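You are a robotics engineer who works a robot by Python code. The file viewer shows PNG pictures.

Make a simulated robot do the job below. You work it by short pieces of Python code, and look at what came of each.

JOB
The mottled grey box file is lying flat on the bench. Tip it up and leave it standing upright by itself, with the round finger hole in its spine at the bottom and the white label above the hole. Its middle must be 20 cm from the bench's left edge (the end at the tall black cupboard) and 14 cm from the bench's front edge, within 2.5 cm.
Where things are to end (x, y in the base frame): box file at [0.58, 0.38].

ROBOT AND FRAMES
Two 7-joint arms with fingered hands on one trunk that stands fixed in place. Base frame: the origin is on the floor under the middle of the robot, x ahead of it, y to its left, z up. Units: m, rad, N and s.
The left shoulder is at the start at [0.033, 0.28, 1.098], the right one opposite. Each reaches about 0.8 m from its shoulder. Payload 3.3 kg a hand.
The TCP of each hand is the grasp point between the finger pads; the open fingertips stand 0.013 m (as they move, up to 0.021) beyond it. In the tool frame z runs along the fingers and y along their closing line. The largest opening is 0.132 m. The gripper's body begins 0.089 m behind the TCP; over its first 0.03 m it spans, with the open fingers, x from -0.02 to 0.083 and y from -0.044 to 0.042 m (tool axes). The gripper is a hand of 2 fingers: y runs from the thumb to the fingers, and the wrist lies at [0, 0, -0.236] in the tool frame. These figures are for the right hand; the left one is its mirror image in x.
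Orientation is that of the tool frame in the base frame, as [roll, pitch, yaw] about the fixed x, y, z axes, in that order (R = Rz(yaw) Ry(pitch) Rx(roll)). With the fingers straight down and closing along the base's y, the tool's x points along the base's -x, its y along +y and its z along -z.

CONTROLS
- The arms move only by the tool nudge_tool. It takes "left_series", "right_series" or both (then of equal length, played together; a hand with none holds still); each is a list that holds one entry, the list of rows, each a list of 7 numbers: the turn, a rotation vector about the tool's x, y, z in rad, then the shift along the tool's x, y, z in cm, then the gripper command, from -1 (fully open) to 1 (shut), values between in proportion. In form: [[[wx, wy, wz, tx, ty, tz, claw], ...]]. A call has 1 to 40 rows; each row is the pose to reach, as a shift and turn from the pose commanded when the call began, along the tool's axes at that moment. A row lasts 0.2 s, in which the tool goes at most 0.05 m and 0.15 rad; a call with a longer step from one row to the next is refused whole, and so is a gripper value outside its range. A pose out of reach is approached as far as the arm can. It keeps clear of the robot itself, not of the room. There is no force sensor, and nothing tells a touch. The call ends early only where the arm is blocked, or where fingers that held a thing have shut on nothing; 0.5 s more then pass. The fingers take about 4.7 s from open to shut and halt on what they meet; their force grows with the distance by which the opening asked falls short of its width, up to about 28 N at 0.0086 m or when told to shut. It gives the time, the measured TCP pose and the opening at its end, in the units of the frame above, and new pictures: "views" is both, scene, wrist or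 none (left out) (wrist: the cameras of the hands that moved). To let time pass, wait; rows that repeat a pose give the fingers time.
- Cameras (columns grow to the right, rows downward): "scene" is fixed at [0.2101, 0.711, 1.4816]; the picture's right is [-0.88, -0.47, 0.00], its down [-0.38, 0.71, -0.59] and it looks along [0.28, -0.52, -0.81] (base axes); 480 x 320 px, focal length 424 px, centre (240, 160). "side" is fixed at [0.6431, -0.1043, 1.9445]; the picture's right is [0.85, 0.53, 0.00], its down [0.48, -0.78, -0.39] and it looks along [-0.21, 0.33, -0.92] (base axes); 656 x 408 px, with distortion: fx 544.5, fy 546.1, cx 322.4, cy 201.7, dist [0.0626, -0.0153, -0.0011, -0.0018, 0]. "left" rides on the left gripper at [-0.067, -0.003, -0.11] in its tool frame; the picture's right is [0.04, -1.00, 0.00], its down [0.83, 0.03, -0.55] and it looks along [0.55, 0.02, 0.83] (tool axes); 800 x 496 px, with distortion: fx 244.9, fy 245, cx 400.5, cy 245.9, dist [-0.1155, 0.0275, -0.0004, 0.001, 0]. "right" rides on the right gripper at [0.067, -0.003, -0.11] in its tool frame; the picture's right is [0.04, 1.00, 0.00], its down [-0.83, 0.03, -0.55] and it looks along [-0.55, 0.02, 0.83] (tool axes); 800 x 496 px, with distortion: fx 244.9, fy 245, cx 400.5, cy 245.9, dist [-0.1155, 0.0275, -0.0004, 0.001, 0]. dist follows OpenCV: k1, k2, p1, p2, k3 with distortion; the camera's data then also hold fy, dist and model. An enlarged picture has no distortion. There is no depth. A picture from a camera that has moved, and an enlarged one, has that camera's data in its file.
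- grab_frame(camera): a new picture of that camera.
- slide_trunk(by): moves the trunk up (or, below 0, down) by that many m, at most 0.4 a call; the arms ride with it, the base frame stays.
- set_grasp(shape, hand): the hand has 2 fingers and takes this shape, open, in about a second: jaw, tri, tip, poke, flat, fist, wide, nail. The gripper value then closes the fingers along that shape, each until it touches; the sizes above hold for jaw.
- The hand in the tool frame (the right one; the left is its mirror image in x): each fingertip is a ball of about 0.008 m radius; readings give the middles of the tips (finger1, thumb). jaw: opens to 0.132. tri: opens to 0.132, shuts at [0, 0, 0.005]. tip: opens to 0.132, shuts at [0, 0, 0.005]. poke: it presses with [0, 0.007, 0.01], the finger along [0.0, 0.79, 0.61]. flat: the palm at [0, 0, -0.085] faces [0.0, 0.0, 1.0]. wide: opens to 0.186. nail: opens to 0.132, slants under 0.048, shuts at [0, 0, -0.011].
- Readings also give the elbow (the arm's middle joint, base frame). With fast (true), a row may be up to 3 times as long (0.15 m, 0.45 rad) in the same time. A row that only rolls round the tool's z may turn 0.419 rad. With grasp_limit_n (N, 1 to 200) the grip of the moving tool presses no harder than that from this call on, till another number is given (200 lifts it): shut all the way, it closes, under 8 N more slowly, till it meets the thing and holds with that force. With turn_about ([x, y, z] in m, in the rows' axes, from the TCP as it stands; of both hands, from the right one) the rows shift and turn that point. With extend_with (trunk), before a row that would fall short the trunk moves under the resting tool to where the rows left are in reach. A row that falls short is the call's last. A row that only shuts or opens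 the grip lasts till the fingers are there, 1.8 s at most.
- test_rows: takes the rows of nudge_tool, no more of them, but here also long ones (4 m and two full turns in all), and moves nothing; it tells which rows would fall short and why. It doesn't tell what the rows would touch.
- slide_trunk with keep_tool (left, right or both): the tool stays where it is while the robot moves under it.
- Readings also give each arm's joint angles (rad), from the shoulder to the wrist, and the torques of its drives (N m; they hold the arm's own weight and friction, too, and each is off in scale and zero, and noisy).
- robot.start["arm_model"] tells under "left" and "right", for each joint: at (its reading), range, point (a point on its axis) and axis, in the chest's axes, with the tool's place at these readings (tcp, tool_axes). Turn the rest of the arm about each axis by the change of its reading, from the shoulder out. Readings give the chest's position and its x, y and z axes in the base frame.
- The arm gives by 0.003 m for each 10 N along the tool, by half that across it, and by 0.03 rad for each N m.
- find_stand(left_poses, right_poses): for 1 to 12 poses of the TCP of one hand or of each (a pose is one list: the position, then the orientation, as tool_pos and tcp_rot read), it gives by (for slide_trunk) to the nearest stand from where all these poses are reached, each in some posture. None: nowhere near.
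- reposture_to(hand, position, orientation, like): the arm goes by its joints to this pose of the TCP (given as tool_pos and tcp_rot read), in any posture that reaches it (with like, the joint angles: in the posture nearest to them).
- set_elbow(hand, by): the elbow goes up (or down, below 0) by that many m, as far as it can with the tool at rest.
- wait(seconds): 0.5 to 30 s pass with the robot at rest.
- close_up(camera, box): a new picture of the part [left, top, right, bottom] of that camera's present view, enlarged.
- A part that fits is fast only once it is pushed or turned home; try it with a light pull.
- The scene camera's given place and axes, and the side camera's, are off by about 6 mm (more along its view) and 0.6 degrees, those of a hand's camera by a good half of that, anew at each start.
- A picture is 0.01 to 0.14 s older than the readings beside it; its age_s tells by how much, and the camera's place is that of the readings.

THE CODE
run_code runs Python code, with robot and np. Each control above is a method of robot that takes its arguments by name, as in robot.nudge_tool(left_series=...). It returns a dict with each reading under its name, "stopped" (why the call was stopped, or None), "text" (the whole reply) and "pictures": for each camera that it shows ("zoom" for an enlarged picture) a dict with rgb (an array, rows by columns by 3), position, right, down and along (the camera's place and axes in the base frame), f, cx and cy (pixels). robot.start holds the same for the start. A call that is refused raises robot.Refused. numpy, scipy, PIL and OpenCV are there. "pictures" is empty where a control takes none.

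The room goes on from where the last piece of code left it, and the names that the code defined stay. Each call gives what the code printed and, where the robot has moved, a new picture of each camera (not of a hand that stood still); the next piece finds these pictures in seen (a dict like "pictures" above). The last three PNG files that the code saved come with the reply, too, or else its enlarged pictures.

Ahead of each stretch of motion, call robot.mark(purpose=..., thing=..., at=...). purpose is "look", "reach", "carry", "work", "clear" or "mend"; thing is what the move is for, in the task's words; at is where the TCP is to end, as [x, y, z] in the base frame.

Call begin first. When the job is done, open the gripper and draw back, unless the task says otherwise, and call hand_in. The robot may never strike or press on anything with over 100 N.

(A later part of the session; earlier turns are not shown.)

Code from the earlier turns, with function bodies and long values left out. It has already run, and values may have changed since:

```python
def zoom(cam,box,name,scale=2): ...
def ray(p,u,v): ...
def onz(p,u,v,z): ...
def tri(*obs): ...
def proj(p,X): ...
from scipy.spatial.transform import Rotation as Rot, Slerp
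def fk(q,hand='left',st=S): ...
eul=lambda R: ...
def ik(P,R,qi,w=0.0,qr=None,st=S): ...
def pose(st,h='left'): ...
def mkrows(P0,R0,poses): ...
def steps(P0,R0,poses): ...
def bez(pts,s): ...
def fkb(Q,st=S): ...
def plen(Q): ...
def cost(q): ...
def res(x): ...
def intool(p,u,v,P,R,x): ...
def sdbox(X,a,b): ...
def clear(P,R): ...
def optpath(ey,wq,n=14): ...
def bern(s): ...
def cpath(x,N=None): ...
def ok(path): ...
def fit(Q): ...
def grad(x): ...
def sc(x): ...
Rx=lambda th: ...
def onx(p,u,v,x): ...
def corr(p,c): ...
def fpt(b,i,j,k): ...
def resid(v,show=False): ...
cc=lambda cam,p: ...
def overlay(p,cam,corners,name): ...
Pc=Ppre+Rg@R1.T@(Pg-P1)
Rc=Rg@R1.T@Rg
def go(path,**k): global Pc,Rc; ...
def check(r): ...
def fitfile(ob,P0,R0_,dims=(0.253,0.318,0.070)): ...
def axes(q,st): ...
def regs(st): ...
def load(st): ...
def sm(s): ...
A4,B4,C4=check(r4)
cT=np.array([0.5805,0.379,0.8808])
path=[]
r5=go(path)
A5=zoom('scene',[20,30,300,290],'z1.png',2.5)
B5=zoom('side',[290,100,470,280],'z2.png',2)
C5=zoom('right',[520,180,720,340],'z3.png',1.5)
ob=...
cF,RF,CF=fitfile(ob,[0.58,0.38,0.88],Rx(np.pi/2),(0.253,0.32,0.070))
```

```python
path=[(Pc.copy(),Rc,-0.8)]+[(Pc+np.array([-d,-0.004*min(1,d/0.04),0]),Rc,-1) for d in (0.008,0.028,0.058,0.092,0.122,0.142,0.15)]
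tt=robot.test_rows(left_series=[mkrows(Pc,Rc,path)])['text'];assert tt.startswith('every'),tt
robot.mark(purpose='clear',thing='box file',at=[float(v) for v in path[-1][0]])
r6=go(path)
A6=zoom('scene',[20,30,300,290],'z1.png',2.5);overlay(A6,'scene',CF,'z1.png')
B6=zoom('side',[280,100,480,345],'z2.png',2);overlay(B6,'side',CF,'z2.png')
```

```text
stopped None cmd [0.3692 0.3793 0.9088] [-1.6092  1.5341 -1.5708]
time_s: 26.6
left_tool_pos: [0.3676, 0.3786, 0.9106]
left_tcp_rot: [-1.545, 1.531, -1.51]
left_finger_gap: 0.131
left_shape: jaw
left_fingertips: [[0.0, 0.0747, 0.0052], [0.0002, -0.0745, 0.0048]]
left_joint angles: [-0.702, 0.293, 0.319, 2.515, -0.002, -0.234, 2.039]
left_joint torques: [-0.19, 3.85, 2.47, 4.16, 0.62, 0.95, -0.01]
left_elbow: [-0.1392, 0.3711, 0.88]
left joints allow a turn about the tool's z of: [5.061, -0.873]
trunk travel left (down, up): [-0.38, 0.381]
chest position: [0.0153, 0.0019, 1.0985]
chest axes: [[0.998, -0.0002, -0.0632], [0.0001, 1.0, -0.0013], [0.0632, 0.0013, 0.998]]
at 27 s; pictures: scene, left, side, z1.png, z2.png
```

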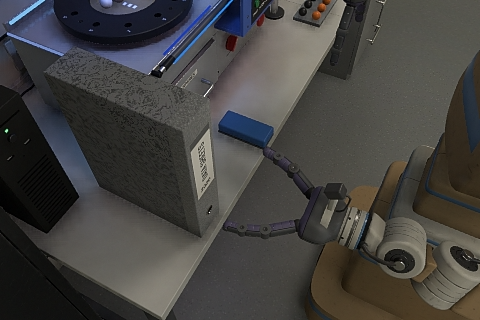

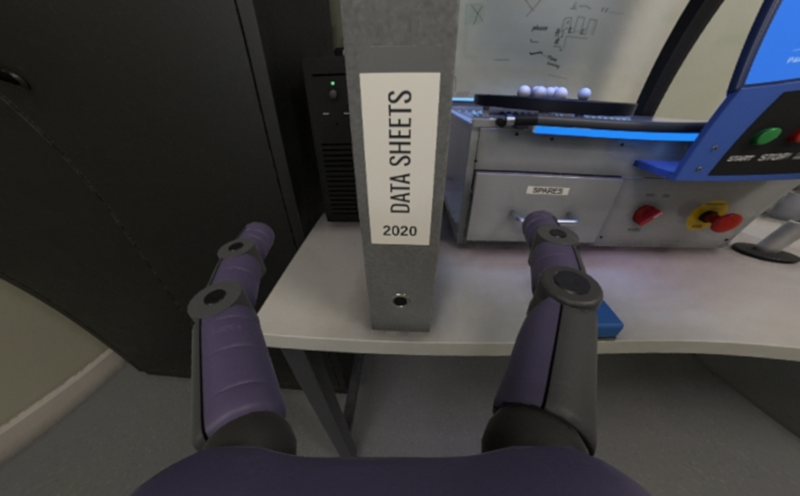

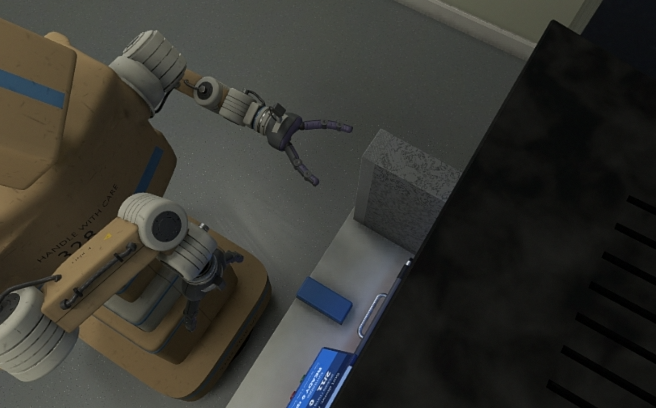

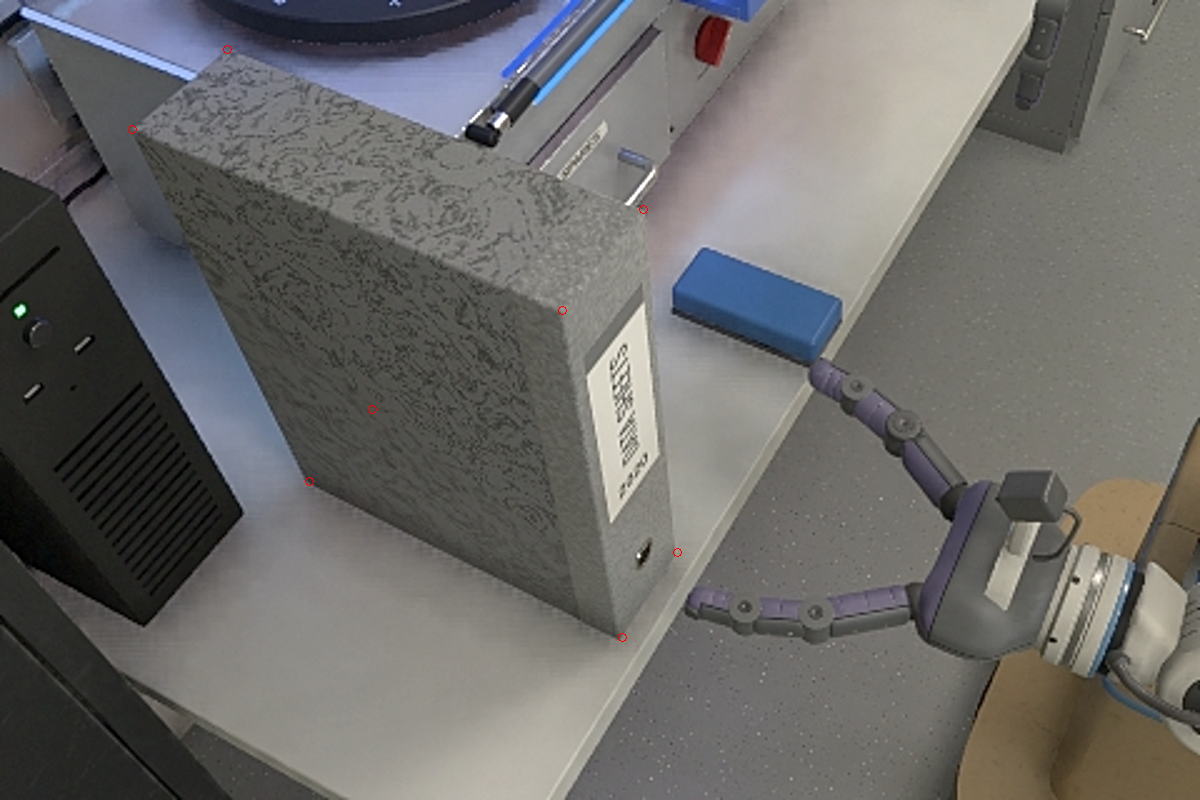

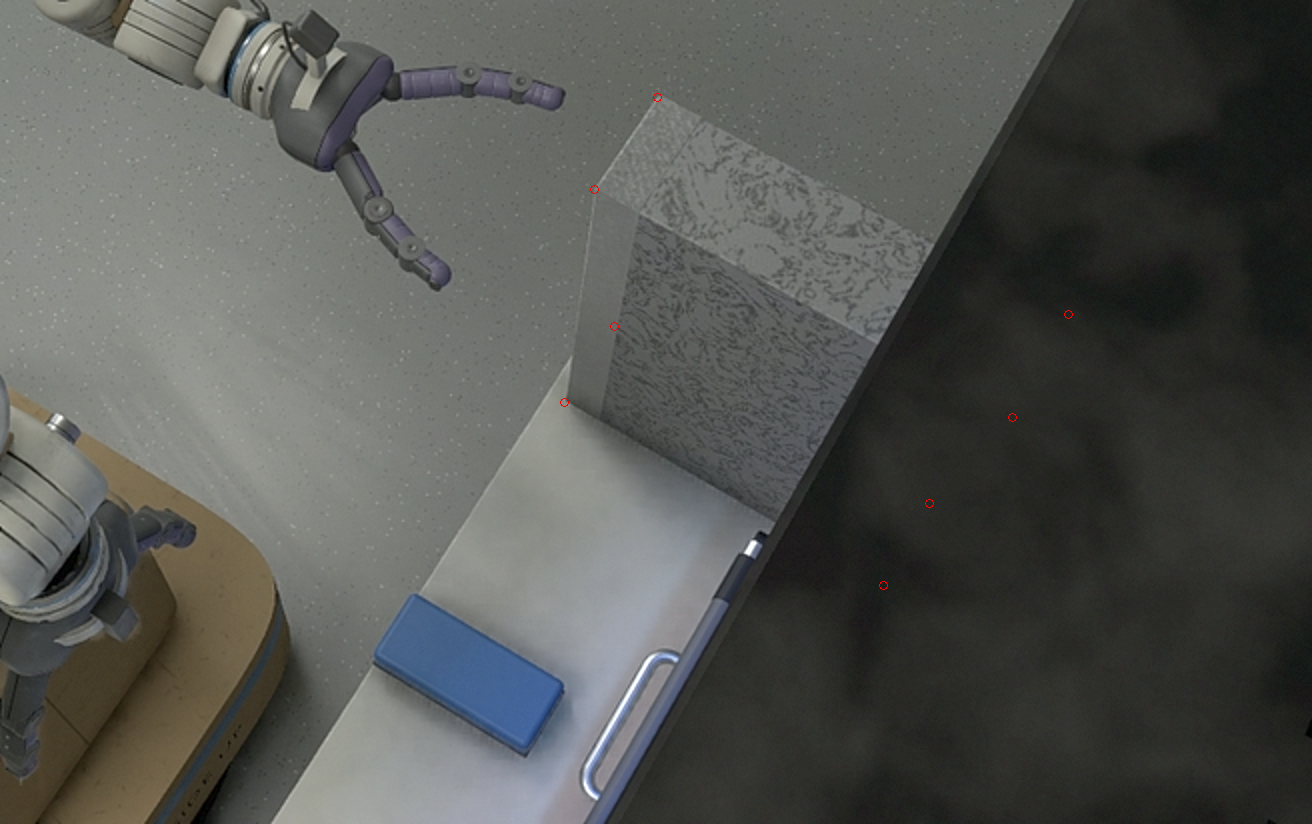

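Request:
hand_in()

```text
Handed in.
```

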